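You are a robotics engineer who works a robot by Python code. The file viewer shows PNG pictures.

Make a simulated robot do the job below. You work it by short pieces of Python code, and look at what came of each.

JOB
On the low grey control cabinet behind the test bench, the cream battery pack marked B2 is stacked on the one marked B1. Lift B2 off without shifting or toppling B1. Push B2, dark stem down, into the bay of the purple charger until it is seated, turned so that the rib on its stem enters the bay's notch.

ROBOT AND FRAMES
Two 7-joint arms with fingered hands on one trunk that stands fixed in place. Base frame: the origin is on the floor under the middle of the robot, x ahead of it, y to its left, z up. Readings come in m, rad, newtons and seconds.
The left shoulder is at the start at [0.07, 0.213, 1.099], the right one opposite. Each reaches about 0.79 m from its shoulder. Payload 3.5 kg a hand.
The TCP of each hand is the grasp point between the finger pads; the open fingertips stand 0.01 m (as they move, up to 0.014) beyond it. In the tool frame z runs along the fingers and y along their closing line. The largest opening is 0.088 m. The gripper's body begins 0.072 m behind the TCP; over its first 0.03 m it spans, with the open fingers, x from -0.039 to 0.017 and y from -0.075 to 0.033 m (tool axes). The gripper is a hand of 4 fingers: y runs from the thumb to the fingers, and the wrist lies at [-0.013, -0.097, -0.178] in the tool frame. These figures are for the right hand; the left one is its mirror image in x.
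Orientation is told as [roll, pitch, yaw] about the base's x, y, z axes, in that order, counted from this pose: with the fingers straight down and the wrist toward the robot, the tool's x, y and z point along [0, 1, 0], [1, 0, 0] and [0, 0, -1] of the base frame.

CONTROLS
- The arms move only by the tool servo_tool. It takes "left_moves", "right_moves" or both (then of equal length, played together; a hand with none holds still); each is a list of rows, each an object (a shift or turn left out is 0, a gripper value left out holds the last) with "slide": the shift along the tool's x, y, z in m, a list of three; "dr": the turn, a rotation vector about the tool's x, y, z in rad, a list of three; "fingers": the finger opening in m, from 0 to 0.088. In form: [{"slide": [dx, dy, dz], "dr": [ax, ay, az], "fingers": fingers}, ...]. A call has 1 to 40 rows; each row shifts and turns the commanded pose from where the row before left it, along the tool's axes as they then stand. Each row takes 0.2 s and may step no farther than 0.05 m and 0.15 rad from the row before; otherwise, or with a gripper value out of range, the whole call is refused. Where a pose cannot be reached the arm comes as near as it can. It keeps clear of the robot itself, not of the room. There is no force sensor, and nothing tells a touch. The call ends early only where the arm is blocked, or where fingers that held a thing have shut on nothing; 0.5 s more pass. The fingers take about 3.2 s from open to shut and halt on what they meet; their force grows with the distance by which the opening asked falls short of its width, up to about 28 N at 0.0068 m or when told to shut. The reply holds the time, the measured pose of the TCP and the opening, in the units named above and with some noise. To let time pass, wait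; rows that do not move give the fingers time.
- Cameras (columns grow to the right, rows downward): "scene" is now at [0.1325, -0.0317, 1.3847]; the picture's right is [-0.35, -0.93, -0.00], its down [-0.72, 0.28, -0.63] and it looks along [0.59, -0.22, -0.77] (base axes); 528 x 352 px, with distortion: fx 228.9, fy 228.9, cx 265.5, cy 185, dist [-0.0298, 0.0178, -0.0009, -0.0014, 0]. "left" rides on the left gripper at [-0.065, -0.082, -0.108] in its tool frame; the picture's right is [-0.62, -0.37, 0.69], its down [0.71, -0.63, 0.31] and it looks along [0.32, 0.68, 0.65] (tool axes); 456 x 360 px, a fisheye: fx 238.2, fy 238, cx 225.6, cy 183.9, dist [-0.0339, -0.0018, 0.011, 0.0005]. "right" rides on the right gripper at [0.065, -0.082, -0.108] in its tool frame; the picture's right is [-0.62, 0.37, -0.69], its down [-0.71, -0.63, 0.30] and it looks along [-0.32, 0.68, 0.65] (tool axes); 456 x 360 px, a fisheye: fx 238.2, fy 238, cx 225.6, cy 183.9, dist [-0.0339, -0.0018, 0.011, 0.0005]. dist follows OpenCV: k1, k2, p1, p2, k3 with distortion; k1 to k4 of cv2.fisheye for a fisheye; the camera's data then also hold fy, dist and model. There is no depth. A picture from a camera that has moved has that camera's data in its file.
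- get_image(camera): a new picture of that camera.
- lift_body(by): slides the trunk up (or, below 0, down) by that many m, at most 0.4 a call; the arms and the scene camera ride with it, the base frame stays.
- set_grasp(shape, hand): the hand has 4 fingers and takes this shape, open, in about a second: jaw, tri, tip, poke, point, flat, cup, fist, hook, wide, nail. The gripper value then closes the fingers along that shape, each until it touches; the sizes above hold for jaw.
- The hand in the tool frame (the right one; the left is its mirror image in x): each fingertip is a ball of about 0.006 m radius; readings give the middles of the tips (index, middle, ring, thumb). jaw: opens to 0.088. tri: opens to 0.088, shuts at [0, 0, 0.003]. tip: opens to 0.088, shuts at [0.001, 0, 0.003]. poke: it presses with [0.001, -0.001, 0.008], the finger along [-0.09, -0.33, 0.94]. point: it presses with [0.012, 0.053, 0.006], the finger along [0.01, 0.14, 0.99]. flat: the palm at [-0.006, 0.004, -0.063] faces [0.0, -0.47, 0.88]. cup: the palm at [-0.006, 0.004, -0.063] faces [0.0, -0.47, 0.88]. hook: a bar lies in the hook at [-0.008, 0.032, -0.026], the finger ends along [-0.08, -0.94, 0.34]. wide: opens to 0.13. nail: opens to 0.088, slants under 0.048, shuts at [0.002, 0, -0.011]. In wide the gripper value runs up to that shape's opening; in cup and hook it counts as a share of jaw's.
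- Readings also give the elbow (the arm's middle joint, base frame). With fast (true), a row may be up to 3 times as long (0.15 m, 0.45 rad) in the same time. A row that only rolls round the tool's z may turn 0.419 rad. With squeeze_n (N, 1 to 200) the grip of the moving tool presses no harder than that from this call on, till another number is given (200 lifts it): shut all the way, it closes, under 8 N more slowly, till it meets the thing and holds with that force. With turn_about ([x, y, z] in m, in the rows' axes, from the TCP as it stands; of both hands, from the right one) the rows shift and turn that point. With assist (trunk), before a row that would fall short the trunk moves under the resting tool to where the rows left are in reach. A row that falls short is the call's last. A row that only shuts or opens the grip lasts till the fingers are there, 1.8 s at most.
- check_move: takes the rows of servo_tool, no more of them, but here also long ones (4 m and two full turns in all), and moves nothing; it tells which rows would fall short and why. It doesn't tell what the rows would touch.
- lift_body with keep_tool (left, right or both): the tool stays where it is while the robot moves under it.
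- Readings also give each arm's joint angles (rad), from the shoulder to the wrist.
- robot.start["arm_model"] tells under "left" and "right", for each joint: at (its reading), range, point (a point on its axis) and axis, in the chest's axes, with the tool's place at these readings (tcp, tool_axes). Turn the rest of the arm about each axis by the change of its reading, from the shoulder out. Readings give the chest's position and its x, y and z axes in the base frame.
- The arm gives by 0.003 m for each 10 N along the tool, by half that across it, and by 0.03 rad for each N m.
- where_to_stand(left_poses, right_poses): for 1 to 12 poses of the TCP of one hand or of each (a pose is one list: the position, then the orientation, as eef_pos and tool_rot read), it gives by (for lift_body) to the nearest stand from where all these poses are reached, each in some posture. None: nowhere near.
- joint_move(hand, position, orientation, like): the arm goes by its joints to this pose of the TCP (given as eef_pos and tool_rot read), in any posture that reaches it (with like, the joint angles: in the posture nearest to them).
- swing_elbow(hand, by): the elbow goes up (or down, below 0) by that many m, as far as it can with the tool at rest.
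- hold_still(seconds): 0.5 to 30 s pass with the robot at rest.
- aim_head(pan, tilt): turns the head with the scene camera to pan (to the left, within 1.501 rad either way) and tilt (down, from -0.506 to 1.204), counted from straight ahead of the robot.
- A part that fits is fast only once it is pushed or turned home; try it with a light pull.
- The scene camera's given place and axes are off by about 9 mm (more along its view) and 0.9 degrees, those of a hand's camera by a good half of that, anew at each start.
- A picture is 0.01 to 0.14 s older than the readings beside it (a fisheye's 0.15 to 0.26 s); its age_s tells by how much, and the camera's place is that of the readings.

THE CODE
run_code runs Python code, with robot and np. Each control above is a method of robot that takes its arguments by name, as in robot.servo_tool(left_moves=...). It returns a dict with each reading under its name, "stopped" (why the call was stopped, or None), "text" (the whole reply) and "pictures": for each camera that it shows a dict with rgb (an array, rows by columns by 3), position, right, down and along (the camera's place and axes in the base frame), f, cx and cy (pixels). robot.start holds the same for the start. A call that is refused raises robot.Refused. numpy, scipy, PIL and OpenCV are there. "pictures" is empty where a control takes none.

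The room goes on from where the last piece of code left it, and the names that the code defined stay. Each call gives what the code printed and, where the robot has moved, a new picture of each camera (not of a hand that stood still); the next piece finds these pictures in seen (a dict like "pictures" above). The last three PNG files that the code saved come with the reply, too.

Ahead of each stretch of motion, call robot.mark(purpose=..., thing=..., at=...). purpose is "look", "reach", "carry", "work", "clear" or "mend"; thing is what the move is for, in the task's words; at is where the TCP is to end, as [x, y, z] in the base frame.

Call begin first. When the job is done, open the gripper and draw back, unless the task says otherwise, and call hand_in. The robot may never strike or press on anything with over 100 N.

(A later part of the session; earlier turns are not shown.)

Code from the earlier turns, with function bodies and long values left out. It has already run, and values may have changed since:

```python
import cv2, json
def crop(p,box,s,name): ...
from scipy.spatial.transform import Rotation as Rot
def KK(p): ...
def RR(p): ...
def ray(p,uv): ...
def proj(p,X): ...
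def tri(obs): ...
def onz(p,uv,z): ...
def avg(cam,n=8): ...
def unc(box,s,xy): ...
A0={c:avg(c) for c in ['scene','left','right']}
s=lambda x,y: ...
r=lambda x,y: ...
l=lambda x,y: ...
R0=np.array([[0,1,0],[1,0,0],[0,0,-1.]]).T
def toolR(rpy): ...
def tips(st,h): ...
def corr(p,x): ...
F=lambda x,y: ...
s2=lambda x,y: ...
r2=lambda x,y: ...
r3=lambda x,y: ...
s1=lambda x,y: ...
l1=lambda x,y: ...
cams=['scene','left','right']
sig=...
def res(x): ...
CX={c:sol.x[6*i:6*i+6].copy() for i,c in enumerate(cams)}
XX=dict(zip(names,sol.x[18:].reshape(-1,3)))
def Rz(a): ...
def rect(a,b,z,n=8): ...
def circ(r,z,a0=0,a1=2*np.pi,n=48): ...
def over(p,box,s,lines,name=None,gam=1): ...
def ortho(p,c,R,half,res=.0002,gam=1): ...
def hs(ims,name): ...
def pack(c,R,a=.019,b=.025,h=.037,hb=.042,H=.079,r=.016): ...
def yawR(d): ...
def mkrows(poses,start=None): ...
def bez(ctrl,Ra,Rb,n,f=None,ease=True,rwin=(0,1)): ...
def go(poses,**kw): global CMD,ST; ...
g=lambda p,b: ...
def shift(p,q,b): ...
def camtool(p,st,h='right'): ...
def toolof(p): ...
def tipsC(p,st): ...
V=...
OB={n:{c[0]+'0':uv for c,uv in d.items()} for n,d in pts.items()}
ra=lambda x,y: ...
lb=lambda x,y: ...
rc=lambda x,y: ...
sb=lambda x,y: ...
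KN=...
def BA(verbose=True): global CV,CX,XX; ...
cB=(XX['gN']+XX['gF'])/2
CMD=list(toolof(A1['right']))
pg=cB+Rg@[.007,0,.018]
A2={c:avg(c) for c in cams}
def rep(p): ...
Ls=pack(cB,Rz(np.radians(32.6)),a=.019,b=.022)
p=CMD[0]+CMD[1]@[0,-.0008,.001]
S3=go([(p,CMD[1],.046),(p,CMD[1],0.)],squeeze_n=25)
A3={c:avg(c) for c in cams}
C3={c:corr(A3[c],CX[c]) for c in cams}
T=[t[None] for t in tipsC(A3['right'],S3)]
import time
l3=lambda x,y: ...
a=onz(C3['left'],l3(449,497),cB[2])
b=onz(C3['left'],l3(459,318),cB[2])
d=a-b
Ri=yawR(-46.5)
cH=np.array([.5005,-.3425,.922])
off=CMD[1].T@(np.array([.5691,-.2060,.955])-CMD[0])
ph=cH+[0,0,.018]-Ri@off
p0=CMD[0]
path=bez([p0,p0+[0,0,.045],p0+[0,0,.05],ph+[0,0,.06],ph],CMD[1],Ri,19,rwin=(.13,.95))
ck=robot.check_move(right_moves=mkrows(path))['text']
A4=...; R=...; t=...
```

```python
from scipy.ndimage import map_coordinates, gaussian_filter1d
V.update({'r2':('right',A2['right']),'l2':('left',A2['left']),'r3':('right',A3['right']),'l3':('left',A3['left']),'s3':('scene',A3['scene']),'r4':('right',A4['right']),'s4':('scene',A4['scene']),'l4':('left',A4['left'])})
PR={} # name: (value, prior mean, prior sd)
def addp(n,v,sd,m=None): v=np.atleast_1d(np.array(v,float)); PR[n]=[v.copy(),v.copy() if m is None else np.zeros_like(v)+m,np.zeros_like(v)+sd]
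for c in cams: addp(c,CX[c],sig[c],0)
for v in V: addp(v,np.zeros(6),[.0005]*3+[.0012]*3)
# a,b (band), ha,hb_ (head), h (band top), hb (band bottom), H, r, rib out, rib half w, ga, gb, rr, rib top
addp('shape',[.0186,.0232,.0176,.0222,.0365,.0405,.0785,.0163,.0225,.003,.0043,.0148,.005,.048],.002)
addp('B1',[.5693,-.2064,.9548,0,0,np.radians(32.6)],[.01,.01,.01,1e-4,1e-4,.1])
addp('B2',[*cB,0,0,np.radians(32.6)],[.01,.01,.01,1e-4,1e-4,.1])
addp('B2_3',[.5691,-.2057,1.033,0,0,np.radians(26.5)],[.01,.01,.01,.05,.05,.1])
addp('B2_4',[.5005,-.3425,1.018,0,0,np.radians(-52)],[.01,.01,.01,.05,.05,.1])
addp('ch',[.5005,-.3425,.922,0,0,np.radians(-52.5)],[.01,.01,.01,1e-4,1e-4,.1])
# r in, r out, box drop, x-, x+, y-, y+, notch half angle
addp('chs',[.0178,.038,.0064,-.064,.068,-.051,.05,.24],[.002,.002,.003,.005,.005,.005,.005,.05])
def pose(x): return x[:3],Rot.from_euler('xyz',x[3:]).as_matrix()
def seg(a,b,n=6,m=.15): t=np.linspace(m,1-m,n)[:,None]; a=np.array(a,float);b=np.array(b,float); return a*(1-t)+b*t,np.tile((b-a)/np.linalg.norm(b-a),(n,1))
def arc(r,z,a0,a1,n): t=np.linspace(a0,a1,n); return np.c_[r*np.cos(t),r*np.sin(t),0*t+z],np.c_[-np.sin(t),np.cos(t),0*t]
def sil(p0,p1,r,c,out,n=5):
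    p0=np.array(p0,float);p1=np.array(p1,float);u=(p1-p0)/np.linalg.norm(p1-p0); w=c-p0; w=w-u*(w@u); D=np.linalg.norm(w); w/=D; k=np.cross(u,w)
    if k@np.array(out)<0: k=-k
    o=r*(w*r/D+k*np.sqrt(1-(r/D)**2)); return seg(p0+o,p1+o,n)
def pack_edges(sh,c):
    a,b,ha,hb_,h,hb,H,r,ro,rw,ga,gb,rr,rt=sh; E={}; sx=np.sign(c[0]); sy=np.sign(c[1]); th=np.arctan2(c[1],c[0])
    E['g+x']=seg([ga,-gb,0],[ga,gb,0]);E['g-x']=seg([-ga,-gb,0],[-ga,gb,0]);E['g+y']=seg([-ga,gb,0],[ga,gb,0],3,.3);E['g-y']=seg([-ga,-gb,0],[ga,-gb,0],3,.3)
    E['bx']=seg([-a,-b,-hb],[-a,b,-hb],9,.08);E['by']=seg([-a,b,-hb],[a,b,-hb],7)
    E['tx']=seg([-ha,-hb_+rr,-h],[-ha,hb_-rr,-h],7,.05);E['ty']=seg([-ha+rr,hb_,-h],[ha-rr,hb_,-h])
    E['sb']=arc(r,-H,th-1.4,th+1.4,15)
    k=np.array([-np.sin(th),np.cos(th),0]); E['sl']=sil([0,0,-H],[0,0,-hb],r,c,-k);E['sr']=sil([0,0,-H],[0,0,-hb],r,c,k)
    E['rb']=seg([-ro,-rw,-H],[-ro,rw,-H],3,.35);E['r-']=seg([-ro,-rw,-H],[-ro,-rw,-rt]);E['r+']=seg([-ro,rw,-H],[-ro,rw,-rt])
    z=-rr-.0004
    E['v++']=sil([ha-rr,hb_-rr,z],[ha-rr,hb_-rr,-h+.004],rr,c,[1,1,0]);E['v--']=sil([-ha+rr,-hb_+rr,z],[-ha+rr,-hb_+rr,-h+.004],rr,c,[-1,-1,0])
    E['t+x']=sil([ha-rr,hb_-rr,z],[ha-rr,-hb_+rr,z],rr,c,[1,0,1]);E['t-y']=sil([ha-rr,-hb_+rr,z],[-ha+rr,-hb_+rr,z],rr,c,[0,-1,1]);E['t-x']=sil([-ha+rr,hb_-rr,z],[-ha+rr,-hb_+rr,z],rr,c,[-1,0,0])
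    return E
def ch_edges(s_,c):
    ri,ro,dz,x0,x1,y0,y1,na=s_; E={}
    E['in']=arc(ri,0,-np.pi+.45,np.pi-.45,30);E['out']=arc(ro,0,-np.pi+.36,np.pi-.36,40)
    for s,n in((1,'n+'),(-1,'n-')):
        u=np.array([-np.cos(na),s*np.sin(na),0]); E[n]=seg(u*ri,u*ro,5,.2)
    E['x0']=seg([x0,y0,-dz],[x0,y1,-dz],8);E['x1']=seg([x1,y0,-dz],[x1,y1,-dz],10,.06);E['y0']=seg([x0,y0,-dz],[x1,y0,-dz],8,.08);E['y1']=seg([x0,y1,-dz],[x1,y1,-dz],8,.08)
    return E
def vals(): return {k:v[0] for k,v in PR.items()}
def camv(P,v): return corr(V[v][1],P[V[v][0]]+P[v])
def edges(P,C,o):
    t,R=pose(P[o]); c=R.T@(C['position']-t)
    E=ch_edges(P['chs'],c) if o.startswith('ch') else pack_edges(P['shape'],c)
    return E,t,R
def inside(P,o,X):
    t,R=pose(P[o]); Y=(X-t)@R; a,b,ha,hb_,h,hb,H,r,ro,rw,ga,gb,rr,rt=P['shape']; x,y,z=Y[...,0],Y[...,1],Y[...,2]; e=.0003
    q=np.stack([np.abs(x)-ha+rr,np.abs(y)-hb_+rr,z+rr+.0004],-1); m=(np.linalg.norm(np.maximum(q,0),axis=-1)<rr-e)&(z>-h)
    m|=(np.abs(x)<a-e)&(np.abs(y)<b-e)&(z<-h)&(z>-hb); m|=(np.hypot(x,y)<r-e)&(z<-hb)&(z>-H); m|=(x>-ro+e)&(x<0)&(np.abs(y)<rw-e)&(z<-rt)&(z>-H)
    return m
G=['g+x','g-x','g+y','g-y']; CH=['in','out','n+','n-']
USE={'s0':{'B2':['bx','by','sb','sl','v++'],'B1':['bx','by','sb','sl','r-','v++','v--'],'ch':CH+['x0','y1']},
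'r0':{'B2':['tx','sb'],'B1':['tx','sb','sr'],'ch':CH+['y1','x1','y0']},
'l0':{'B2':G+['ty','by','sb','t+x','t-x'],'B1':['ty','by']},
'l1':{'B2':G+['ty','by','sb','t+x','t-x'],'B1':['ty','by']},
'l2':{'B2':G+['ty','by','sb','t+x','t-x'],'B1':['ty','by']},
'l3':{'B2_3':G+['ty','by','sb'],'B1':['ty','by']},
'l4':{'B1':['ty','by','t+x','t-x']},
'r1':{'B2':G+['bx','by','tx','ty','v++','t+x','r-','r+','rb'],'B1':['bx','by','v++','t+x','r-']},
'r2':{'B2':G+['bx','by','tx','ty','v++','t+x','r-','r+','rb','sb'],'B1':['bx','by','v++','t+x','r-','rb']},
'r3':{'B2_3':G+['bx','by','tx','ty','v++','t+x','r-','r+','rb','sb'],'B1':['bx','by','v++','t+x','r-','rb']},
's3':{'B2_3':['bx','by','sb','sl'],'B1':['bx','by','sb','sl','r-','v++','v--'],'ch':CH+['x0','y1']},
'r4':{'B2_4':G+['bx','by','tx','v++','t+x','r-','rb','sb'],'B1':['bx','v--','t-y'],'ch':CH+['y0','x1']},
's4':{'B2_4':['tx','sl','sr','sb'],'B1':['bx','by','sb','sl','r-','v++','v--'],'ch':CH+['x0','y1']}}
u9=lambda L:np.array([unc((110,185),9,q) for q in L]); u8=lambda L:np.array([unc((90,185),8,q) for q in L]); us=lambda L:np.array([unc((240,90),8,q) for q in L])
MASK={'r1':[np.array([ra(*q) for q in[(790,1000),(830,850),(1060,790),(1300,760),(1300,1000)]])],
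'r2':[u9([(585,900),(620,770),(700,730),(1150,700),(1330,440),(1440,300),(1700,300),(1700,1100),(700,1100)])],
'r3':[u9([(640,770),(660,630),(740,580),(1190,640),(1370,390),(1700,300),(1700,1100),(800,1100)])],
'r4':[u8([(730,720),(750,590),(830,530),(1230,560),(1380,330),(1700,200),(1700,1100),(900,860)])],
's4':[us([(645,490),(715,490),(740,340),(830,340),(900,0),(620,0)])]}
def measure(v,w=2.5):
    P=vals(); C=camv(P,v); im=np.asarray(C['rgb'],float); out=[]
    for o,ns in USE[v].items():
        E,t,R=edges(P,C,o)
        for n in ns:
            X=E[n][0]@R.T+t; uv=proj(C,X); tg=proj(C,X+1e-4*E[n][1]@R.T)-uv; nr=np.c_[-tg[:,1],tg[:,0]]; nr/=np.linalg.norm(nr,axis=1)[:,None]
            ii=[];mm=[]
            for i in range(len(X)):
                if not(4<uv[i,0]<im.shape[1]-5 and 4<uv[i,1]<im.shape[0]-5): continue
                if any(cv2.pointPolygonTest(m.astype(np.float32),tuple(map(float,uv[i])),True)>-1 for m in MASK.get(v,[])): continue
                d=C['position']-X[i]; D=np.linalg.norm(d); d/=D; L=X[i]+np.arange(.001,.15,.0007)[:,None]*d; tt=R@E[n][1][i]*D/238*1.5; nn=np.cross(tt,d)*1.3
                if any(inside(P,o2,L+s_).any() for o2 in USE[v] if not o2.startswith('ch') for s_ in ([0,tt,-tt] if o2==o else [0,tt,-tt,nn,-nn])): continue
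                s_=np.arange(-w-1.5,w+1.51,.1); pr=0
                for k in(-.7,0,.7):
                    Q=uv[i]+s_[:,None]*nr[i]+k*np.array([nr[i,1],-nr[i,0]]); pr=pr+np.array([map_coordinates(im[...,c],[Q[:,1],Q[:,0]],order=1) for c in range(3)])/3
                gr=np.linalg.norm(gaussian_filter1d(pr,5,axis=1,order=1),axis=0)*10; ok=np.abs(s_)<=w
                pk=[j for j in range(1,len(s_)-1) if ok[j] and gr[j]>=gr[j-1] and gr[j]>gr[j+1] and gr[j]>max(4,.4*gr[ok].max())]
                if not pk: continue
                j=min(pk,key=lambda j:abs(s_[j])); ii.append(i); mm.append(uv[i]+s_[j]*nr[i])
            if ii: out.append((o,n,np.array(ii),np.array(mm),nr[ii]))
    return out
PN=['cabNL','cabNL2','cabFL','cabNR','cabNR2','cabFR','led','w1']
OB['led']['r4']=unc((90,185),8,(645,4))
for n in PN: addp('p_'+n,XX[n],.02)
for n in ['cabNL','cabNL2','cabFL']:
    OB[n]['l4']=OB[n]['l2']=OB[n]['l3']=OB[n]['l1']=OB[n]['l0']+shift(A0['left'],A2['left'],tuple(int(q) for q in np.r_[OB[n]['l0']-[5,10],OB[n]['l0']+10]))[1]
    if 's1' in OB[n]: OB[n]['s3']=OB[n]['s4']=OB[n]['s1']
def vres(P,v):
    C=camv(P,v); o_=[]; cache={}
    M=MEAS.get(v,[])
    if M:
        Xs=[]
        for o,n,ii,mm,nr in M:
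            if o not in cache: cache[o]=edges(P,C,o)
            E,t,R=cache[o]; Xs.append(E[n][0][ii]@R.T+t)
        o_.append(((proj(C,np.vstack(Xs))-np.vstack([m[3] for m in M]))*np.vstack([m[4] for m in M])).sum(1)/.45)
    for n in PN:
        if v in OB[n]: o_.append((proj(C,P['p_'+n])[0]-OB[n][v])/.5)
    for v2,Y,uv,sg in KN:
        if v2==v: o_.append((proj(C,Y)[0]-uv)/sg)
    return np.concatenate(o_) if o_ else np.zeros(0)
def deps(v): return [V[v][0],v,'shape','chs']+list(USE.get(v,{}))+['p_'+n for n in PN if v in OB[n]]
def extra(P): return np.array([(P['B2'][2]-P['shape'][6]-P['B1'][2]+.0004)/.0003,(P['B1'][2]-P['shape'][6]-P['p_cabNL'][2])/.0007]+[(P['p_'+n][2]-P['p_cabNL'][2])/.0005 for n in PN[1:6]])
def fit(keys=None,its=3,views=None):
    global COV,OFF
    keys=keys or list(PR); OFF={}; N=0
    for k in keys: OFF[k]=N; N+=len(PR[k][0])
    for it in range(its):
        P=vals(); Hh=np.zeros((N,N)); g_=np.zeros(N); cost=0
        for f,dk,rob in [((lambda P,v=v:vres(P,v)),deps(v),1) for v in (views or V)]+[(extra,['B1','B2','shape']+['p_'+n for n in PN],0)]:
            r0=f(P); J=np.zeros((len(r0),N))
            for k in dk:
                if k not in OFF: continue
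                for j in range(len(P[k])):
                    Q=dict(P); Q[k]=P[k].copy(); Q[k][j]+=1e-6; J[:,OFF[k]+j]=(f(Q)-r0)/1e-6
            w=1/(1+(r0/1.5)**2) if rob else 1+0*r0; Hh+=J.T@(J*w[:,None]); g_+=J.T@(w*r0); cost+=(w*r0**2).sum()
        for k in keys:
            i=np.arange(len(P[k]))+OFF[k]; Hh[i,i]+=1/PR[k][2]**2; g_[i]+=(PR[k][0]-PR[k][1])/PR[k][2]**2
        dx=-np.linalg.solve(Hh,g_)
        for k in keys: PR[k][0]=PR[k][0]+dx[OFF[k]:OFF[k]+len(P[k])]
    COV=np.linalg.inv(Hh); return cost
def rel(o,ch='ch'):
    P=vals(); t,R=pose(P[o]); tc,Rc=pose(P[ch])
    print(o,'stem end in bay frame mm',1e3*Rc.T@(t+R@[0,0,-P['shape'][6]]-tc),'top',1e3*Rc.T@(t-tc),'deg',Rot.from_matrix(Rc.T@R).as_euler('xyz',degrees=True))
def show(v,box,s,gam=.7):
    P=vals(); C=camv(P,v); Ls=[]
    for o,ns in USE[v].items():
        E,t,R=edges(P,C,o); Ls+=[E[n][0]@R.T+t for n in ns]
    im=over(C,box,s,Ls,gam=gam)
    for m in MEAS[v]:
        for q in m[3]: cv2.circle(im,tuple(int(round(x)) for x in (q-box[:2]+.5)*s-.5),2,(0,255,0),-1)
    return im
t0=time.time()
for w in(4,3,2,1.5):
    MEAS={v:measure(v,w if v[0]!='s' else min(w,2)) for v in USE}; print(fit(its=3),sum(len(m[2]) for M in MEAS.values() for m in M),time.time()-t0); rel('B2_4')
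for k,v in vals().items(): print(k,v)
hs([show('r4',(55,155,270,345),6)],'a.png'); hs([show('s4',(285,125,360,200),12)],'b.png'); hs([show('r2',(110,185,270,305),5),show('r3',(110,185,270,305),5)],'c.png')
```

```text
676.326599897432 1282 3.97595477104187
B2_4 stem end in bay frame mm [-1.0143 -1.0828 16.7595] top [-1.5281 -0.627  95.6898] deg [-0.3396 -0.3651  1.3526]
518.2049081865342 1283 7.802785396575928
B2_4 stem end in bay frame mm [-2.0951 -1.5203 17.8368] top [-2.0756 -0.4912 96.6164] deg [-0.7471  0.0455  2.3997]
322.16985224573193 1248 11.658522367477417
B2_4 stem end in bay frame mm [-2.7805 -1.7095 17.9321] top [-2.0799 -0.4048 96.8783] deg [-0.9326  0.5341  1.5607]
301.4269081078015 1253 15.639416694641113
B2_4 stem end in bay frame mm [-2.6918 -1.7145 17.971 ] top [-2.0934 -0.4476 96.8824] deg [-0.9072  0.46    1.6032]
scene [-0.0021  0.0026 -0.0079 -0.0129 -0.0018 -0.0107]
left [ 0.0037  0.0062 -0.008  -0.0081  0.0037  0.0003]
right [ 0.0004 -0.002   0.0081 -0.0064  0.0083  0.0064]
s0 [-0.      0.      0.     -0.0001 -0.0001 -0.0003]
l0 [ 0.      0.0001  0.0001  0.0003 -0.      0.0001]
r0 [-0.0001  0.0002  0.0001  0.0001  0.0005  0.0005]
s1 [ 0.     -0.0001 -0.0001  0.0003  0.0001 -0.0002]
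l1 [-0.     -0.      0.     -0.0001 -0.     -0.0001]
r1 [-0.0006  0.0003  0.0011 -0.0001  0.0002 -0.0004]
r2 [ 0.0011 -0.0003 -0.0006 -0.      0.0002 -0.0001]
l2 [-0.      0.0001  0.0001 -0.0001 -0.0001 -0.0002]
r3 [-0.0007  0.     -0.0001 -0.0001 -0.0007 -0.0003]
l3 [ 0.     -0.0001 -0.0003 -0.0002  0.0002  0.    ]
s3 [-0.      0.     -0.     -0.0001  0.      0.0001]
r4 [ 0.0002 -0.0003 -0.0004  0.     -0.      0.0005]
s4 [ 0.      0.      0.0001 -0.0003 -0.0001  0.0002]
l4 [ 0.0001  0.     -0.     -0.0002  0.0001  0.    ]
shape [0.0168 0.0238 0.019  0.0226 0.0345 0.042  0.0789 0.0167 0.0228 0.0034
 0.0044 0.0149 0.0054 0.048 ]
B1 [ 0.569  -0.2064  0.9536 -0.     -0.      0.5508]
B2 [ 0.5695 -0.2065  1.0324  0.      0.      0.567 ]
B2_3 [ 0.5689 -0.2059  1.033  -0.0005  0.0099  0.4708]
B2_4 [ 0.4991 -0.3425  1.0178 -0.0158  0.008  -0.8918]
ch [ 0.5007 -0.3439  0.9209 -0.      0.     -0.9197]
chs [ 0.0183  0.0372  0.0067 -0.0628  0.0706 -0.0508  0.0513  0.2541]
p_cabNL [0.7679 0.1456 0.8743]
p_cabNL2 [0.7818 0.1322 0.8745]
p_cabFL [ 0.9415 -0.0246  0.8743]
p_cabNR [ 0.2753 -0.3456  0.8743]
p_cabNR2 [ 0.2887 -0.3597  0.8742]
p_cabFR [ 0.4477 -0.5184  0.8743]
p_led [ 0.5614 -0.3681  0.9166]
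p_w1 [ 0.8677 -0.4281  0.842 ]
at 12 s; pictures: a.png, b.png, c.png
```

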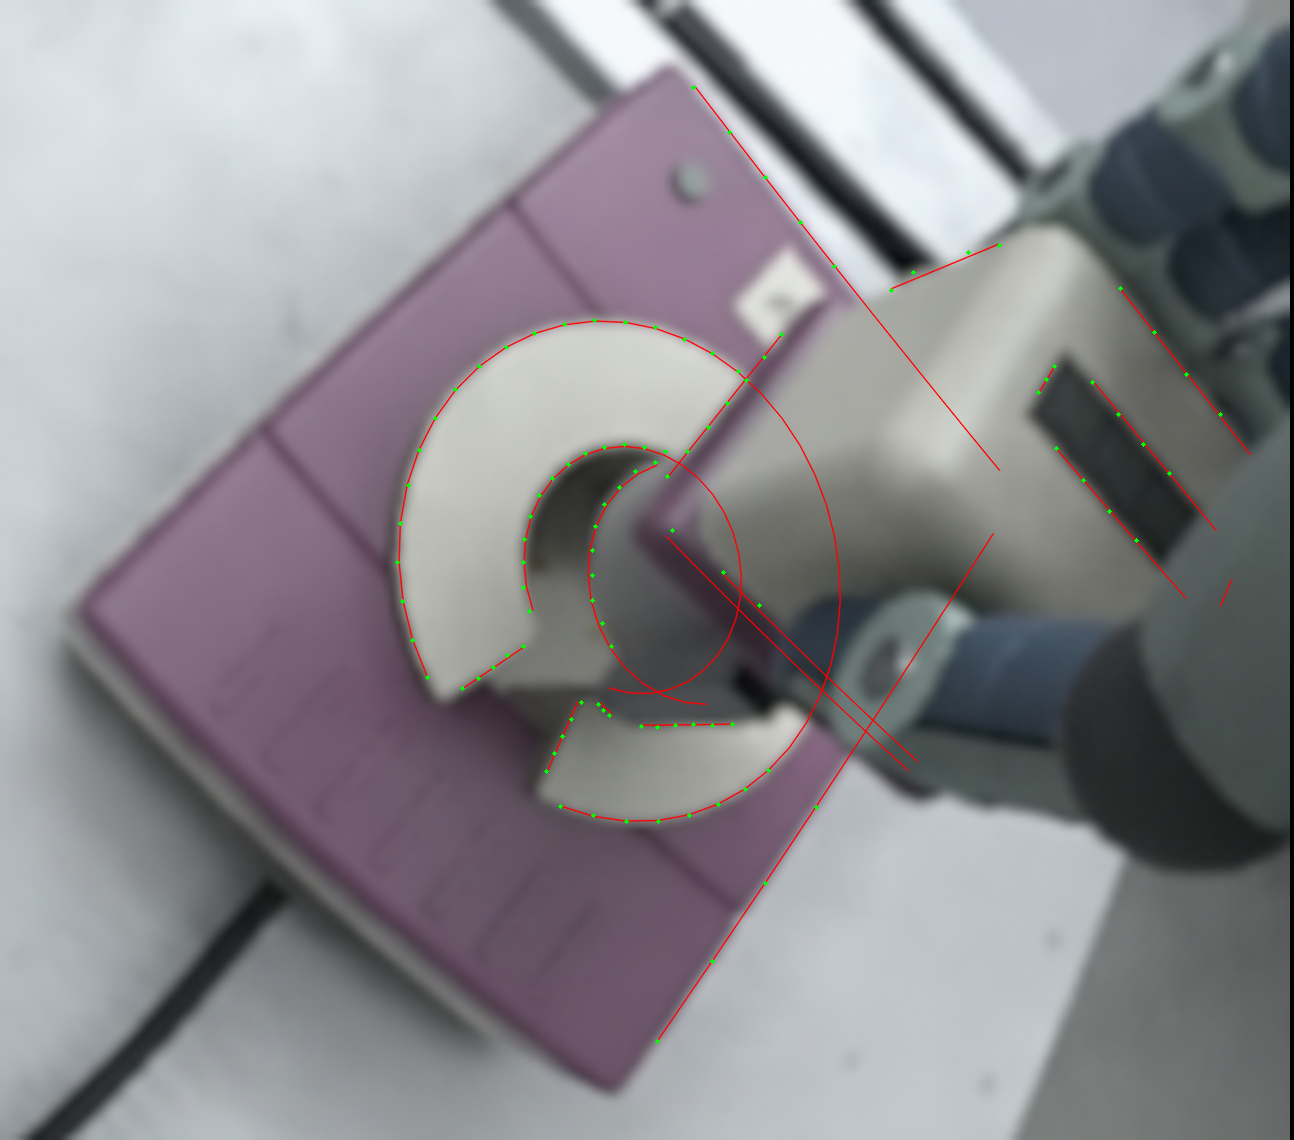

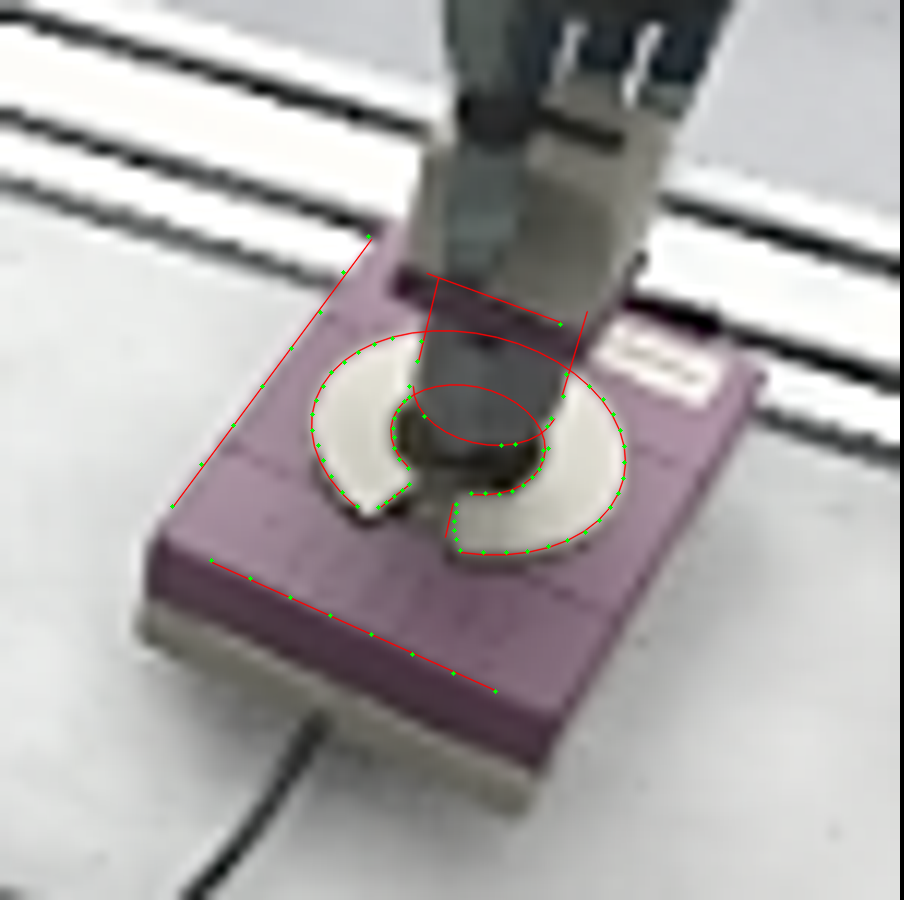

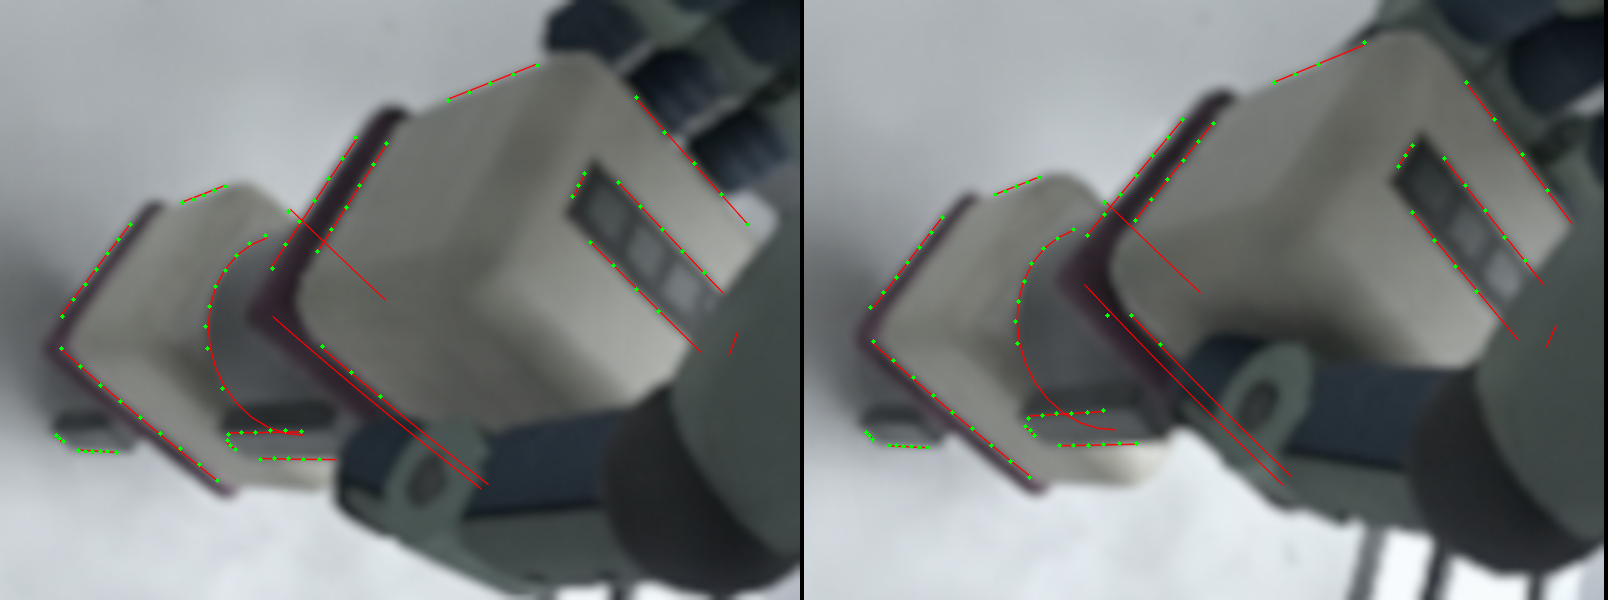

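```python
PR['shape'][0][[0,1,2,4,5]]=[.0200,.0238,.0187,.0350,.0410]
PR['shape'][1]=PR['shape'][0].copy()
for w in(1.5,1.5,1.2,1.2):
    MEAS={v:measure(v,w if v[0]!='s' else min(w,1.2)) for v in USE}; print(fit(its=3),sum(len(m[2]) for M in MEAS.values() for m in M)); rel('B2_4')
P=vals()
for k in ['right','shape','B1','B2','B2_3','B2_4','ch','chs']: print(k,P[k])
print(np.sqrt(np.diag(COV))[OFF['B2_4']:OFF['B2_4']+6])
def inhand(o,v):
    P=vals(); t,R=pose(P[o]); tt,Rt=toolof(corr(V[v][1],P[v]))
    print(o,'in hand: top',1e3*Rt.T@(t-tt),'end',1e3*Rt.T@(t+R@[0,0,-P['shape'][6]]-tt),Rot.from_matrix(R0@Rt.T@R).as_euler('xyz',degrees=True))
inhand('B2_3','r3');inhand('B2_4','r4')
hs([show('r4',(105,185,270,305),8)],'a.png'); hs([show('s4',(285,125,360,200),10),show('s3',(250,112,295,180),10)],'b.png'); hs([show('r1',(90,195,220,295),7),show('l2',(390,55,450,165),7)],'c.png')
```

```text
262.1709181258076 1271
B2_4 stem end in bay frame mm [-2.8543 -1.6331 18.4064] top [-2.3192 -0.3588 97.2419] deg [-0.9147  0.4149  1.6207]
269.05940402259245 1276
B2_4 stem end in bay frame mm [-2.8302 -1.6512 18.348 ] top [-2.3081 -0.3463 97.2031] deg [-0.9362  0.4078  1.7291]
262.2711646654111 1274
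B2_4 stem end in bay frame mm [-2.8137 -1.6462 18.2943] top [-2.309  -0.3835 97.157 ] deg [-0.906   0.3937  1.6983]
260.02467584499243 1272
B2_4 stem end in bay frame mm [-2.8793 -1.6194 18.344 ] top [-2.3779 -0.3151 97.2069] deg [-0.9362  0.3925  1.7126]
right [ 0.0003 -0.002   0.0079 -0.0063  0.0089  0.0069]
shape [0.0199 0.0239 0.019  0.0227 0.0343 0.0417 0.0789 0.0167 0.0228 0.0033
 0.0044 0.0149 0.0055 0.048 ]
B1 [ 0.5689 -0.2064  0.9537 -0.     -0.      0.5531]
B2 [ 0.5694 -0.2065  1.0326  0.      0.      0.5645]
B2_3 [ 0.5688 -0.2058  1.0331 -0.001   0.0101  0.4671]
B2_4 [ 0.4992 -0.3422  1.0181 -0.0163  0.0069 -0.8907]
ch [ 0.5009 -0.3439  0.9209 -0.      0.     -0.9206]
chs [ 0.0183  0.0372  0.0066 -0.0628  0.0706 -0.0508  0.0513  0.2538]
[0.0005 0.0007 0.0008 0.0036 0.0048 0.009 ]
B2_3 in hand: top [ -7.2954   0.3278 -18.0203] end [-7.5033 -0.4945 60.8504] [-0.2131  0.5781 -6.0453]
B2_4 in hand: top [ -7.5837  -0.8559 -17.9607] end [-8.5489 -1.1615 60.9081] [-0.7177  0.1606 -4.9562]
at 12 s; pictures: a.png, b.png, c.png
```

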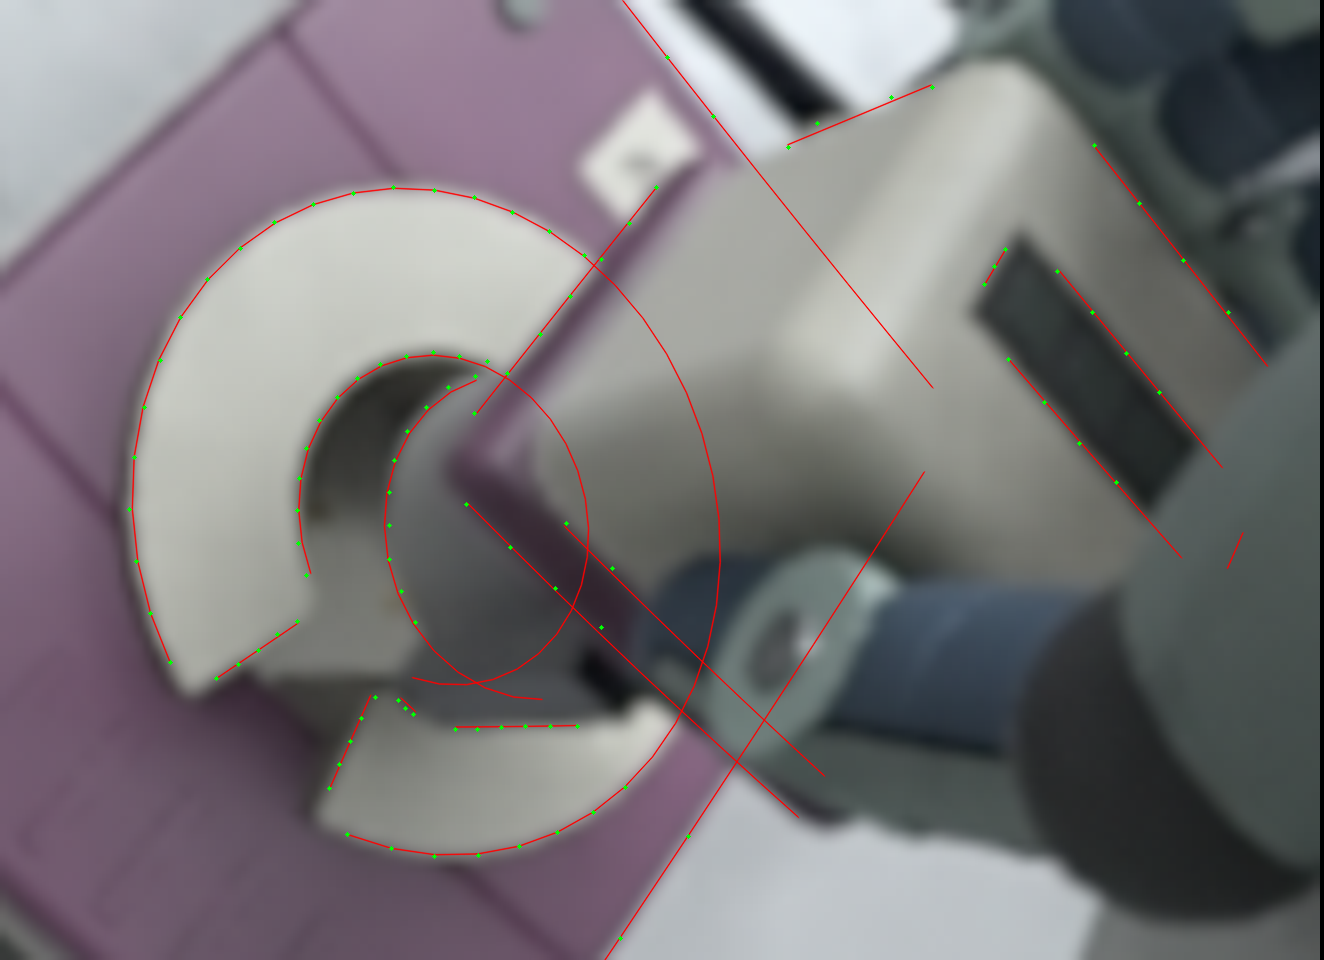

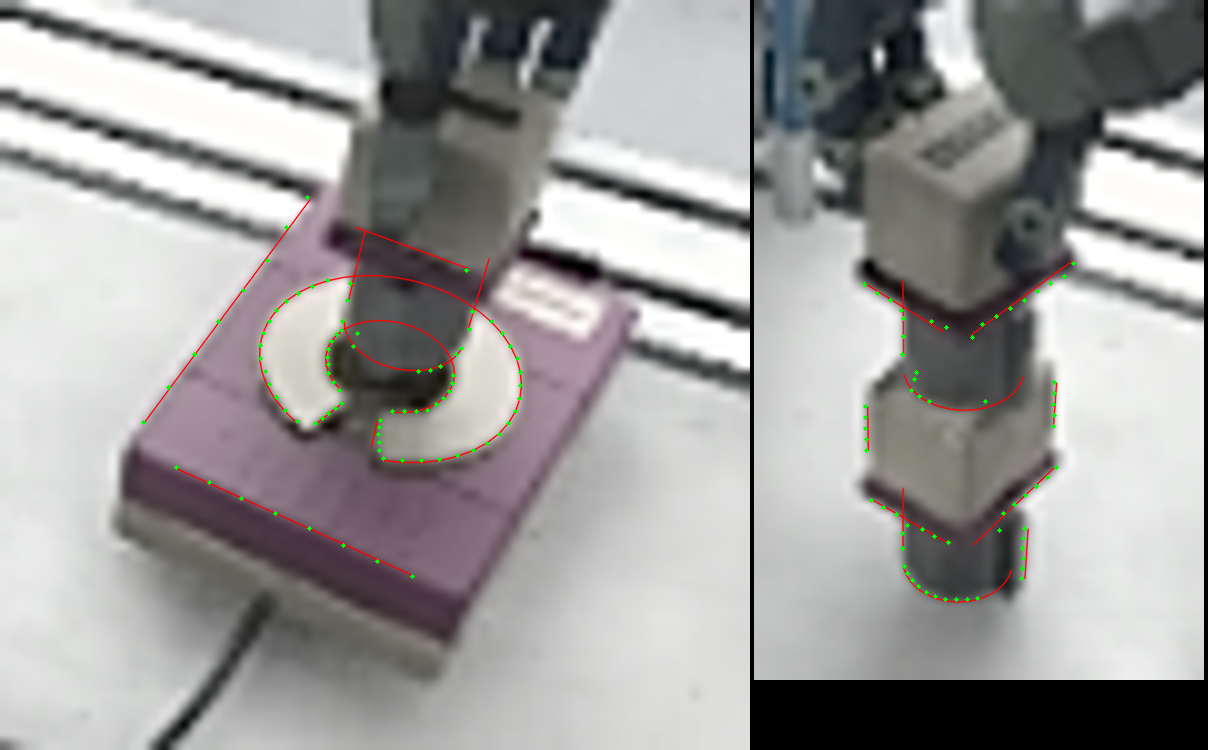

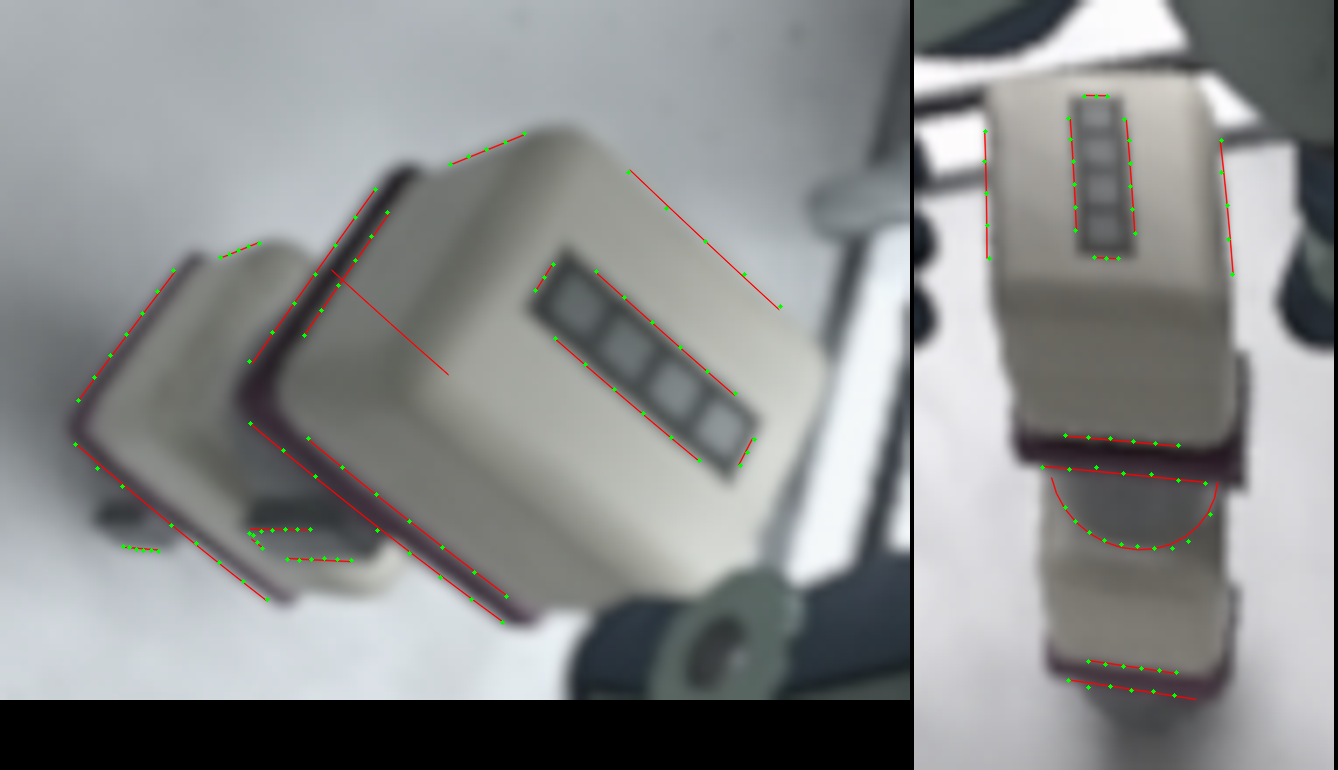

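```python
def target(o,z,ch='ch',gain=1.):
    P=vals(); t,R=pose(P[o]); tc,Rc=pose(P[ch]); e=t+R@[0,0,-P['shape'][6]]
    dR=Rot.from_rotvec(gain*Rot.from_matrix(Rc@R.T).as_rotvec()).as_matrix()
    return tc+[0,0,z]+dR@(CMD[0]-e),dR@CMD[1]
def observe(i,j,fitnow=True):
    # new views i, with the pack carried along from view j
    A={c:avg(c) for c in ['scene','right']}; P=vals(); o='B2_%d'%i; oj='B2_%d'%j
    for c in A:
        v=c[0]+str(i); V[v]=(c,A[c]); addp(v,np.zeros(6),[.0007]*3+[.0012]*3)
        USE[v]={(o if k==oj else k):list(n) for k,n in USE[c[0]+str(j)].items()}
    t,R=pose(P[oj]); Cj=camv(P,'r%d'%j); Ci=corr(A['right'],P['right']); D=Rot.from_matrix(RR(Ci)@RR(Cj).T).as_matrix()
    t2=Ci['position']+D@(t-Cj['position']); addp(o,[*t2,*Rot.from_matrix(D@R).as_euler('xyz')],[.002]*3+[.02]*3)
    Cs=camv(vals(),'s%d'%i); MASK['r%d'%i]=MASK['r4']; MASK['s%d'%i]=[MASK['s%d'%j][0]+proj(Cs,t2)[0]-proj(Cs,t)[0]]
    if fitnow:
        for w in(2.5,1.5,1.2,1.2):
            for v in('r%d'%i,'s%d'%i): MEAS[v]=measure(v,w if v[0]=='r' else 1.2)
            fit([o,'r%d'%i,'s%d'%i],views=['r%d'%i,'s%d'%i]); rel(o)
        inhand(o,'r%d'%i)
    return A
pt,Rt=target('B2_4',.003,gain=.85); print(pt-CMD[0])
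robot.mark(purpose='carry',thing='battery pack B2 to the bay of the charger',at=pt.tolist())
S5=go(bez([CMD[0],pt+[0,0,.007],pt],CMD[1],Rt,5))
A5=observe(5,4); rep(A5['right'])
hs([show('r5',(105,185,270,305),8)],'a.png'); hs([show('s5',(285,125,360,200),12)],'b.png')
```

```text
[ 0.0023 -0.0017 -0.0152]
stopped None
time 13.1
right_eef_pos [0.5055, -0.3391, 0.9841]
right_tool_rot [0.008, 0.0, -0.829]
right_gripper_width 0.0284
right_fingertips [[0.0046, 0.0209, 0.0031], [-0.0095, 0.0213, 0.0032], [-0.0243, 0.0199, 0.0], [0.0008, -0.0225, 0.0018]]
right_joint angles [2.672, -0.22, -0.351, 1.997, 0.045, -0.227, 0.675]
right_elbow [0.2263, -0.1563, 1.3454]
chest position [0.004, -0.0009, 1.0994]
left_eef_pos [0.5626, -0.0083, 1.1192]
cmd [ 0.507  -0.3391  0.9837] [ 0.0134 -0.0069 -0.8371]
B2_5 stem end in bay frame mm [-0.3173 -0.6712  3.1852] top [ 0.3552 -0.5694 82.0575] deg [-0.066   0.4896  0.9298]
B2_5 stem end in bay frame mm [-0.3287 -0.8261  2.9703] top [ 0.4576 -0.785  81.8416] deg [-0.0207  0.5716  0.9196]
B2_5 stem end in bay frame mm [-0.3038 -0.8663  2.8235] top [ 0.5832 -0.87   81.6937] deg [0.0121 0.6442 0.845 ]
B2_5 stem end in bay frame mm [-0.2455 -0.8496  2.8385] top [ 0.5587 -0.8735 81.7096] deg [0.0262 0.5839 0.8653]
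B2_5 in hand: top [ -8.0019  -0.1892 -17.2741] end [-8.5942 -0.9099 61.5956] [-0.4688  0.4893 -4.3622]
tool [ 0.5077 -0.339   0.9846] [  0.5227   0.0686 -47.4839]
at 13 s; pictures: scene, right, a.png, b.png
```

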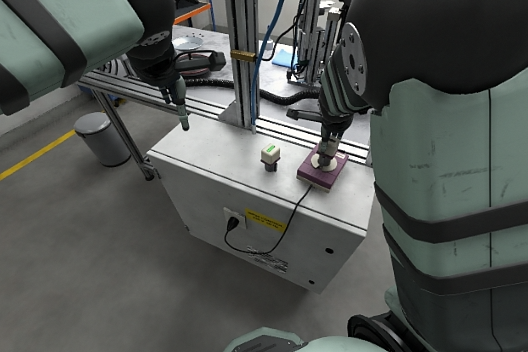

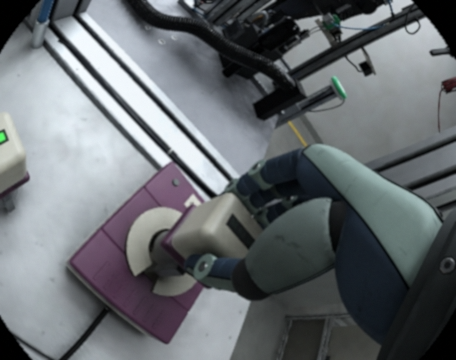

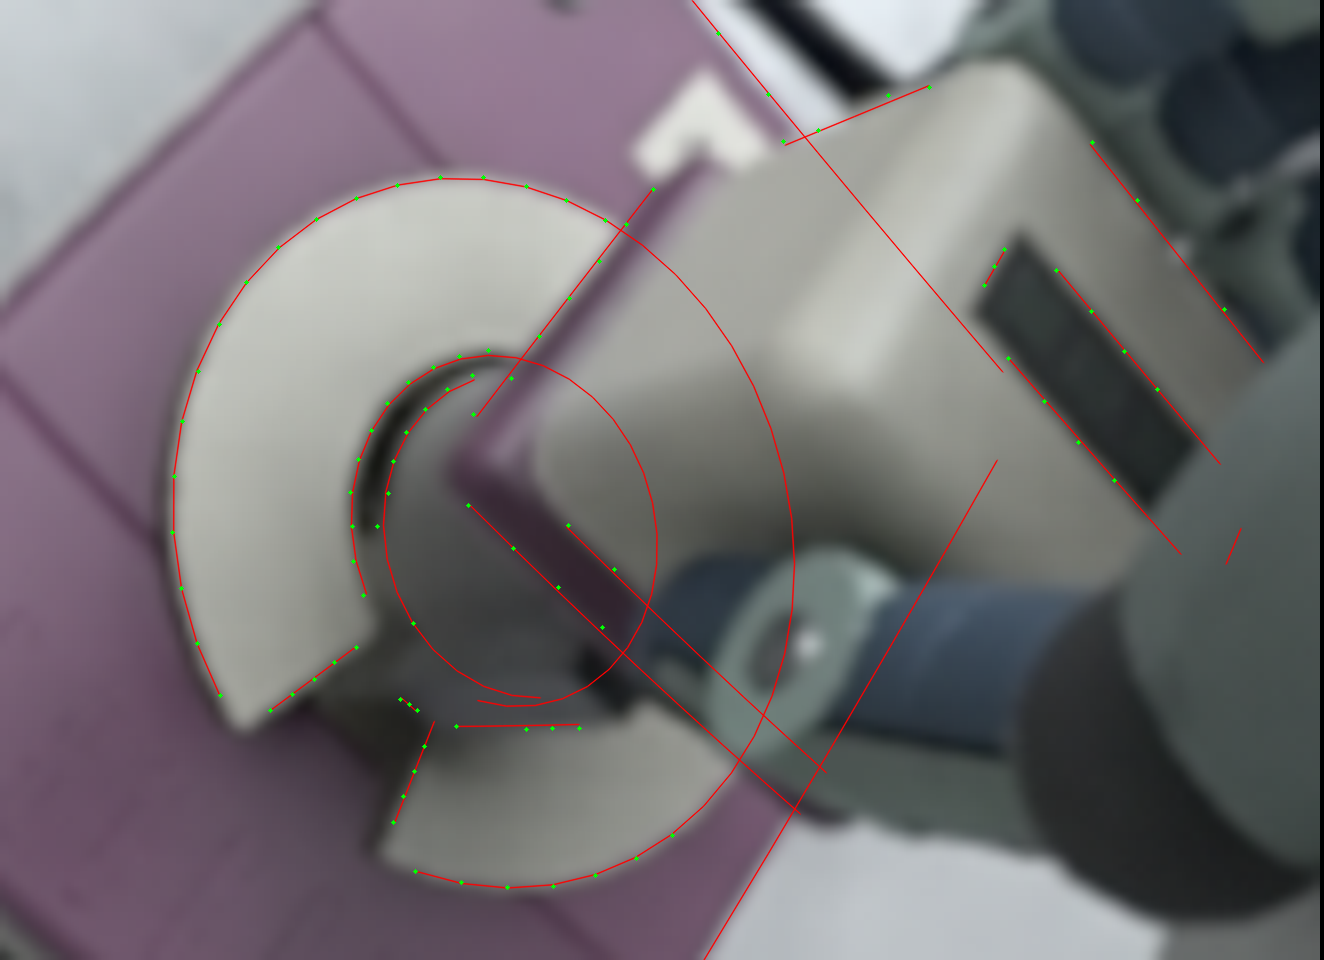

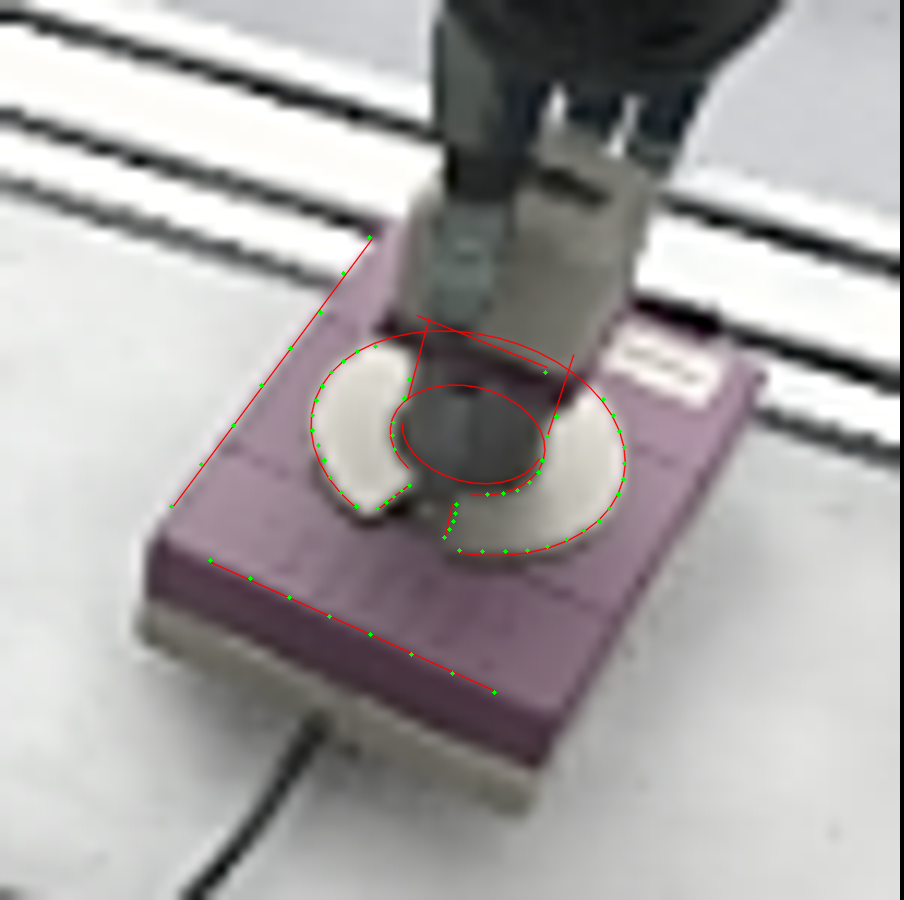

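```python
pt,Rt=target('B2_5',.0015,gain=.6); print(pt-CMD[0])
robot.mark(purpose='work',thing='push battery pack B2 into the bay of the charger',at=(pt-[0,0,.0375]).tolist())
S6=go([(pt-[0,0,d],Rt) for d in(0,.002,.005,.008,.011)])
A6=observe(6,5); rep(A6['right'])
print(shift(A4['scene'],A6['scene'],(292,170,340,197)))
hs([show('r6',(105,185,270,305),8)],'a.png'); hs([show('s6',(285,125,360,200),12)],'b.png')
```

```text
[ 0.0007  0.0006 -0.0013]
stopped stopped in row 5 (right hand): the held thing left the tool; the commanded pose is now the measured one
time 15.2
right_eef_pos [0.51, -0.341, 0.9798]
right_tool_rot [0.016, -0.02, -0.84]
right_gripper_width 0.0129
right_fingertips [[0.0051, 0.0077, 0.0011], [-0.0092, 0.0077, 0.0015], [-0.0233, 0.014, -0.0005], [0.0001, 0.0056, -0.0045]]
right_joint angles [2.653, -0.222, -0.349, 1.997, 0.059, -0.194, 0.696]
right_elbow [0.2321, -0.1584, 1.3443]
chest position [0.0038, -0.0008, 1.0994]
left_eef_pos [0.5626, -0.0081, 1.1191]
cmd [ 0.5076 -0.3385  0.9713] [ 0.0127 -0.013  -0.8461]
B2_6 stem end in bay frame mm [ 4.6011  2.1861 -2.2977] top [ 2.5548  0.5003 76.533 ] deg [ 1.2181 -1.4924  0.2544]
B2_6 stem end in bay frame mm [ 3.5381  2.1143 -1.9726] top [ 1.9013  0.5551 76.8703] deg [ 1.1386 -1.1836 -0.2866]
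B2_6 stem end in bay frame mm [ 2.8028  2.0094 -2.1394] top [ 1.8923  0.2079 76.71  ] deg [ 1.3043 -0.6703  0.3821]
B2_6 stem end in bay frame mm [ 2.9222  1.9486 -2.672 ] top [ 2.0676  0.3125 76.1816] deg [ 1.1826 -0.6322  0.5429]
B2_6 in hand: top [ -8.5744  -1.6072 -17.5867] end [-8.3977 -2.262  61.2857] [ 0.0942  0.4835 -4.0791]
tool [ 0.511  -0.3413  0.9812] [  1.0219  -1.2249 -48.1355]
(0.984, array([-1.2028,  2.5451], dtype=float32))
at 16 s; pictures: scene, right, a.png, b.png
```

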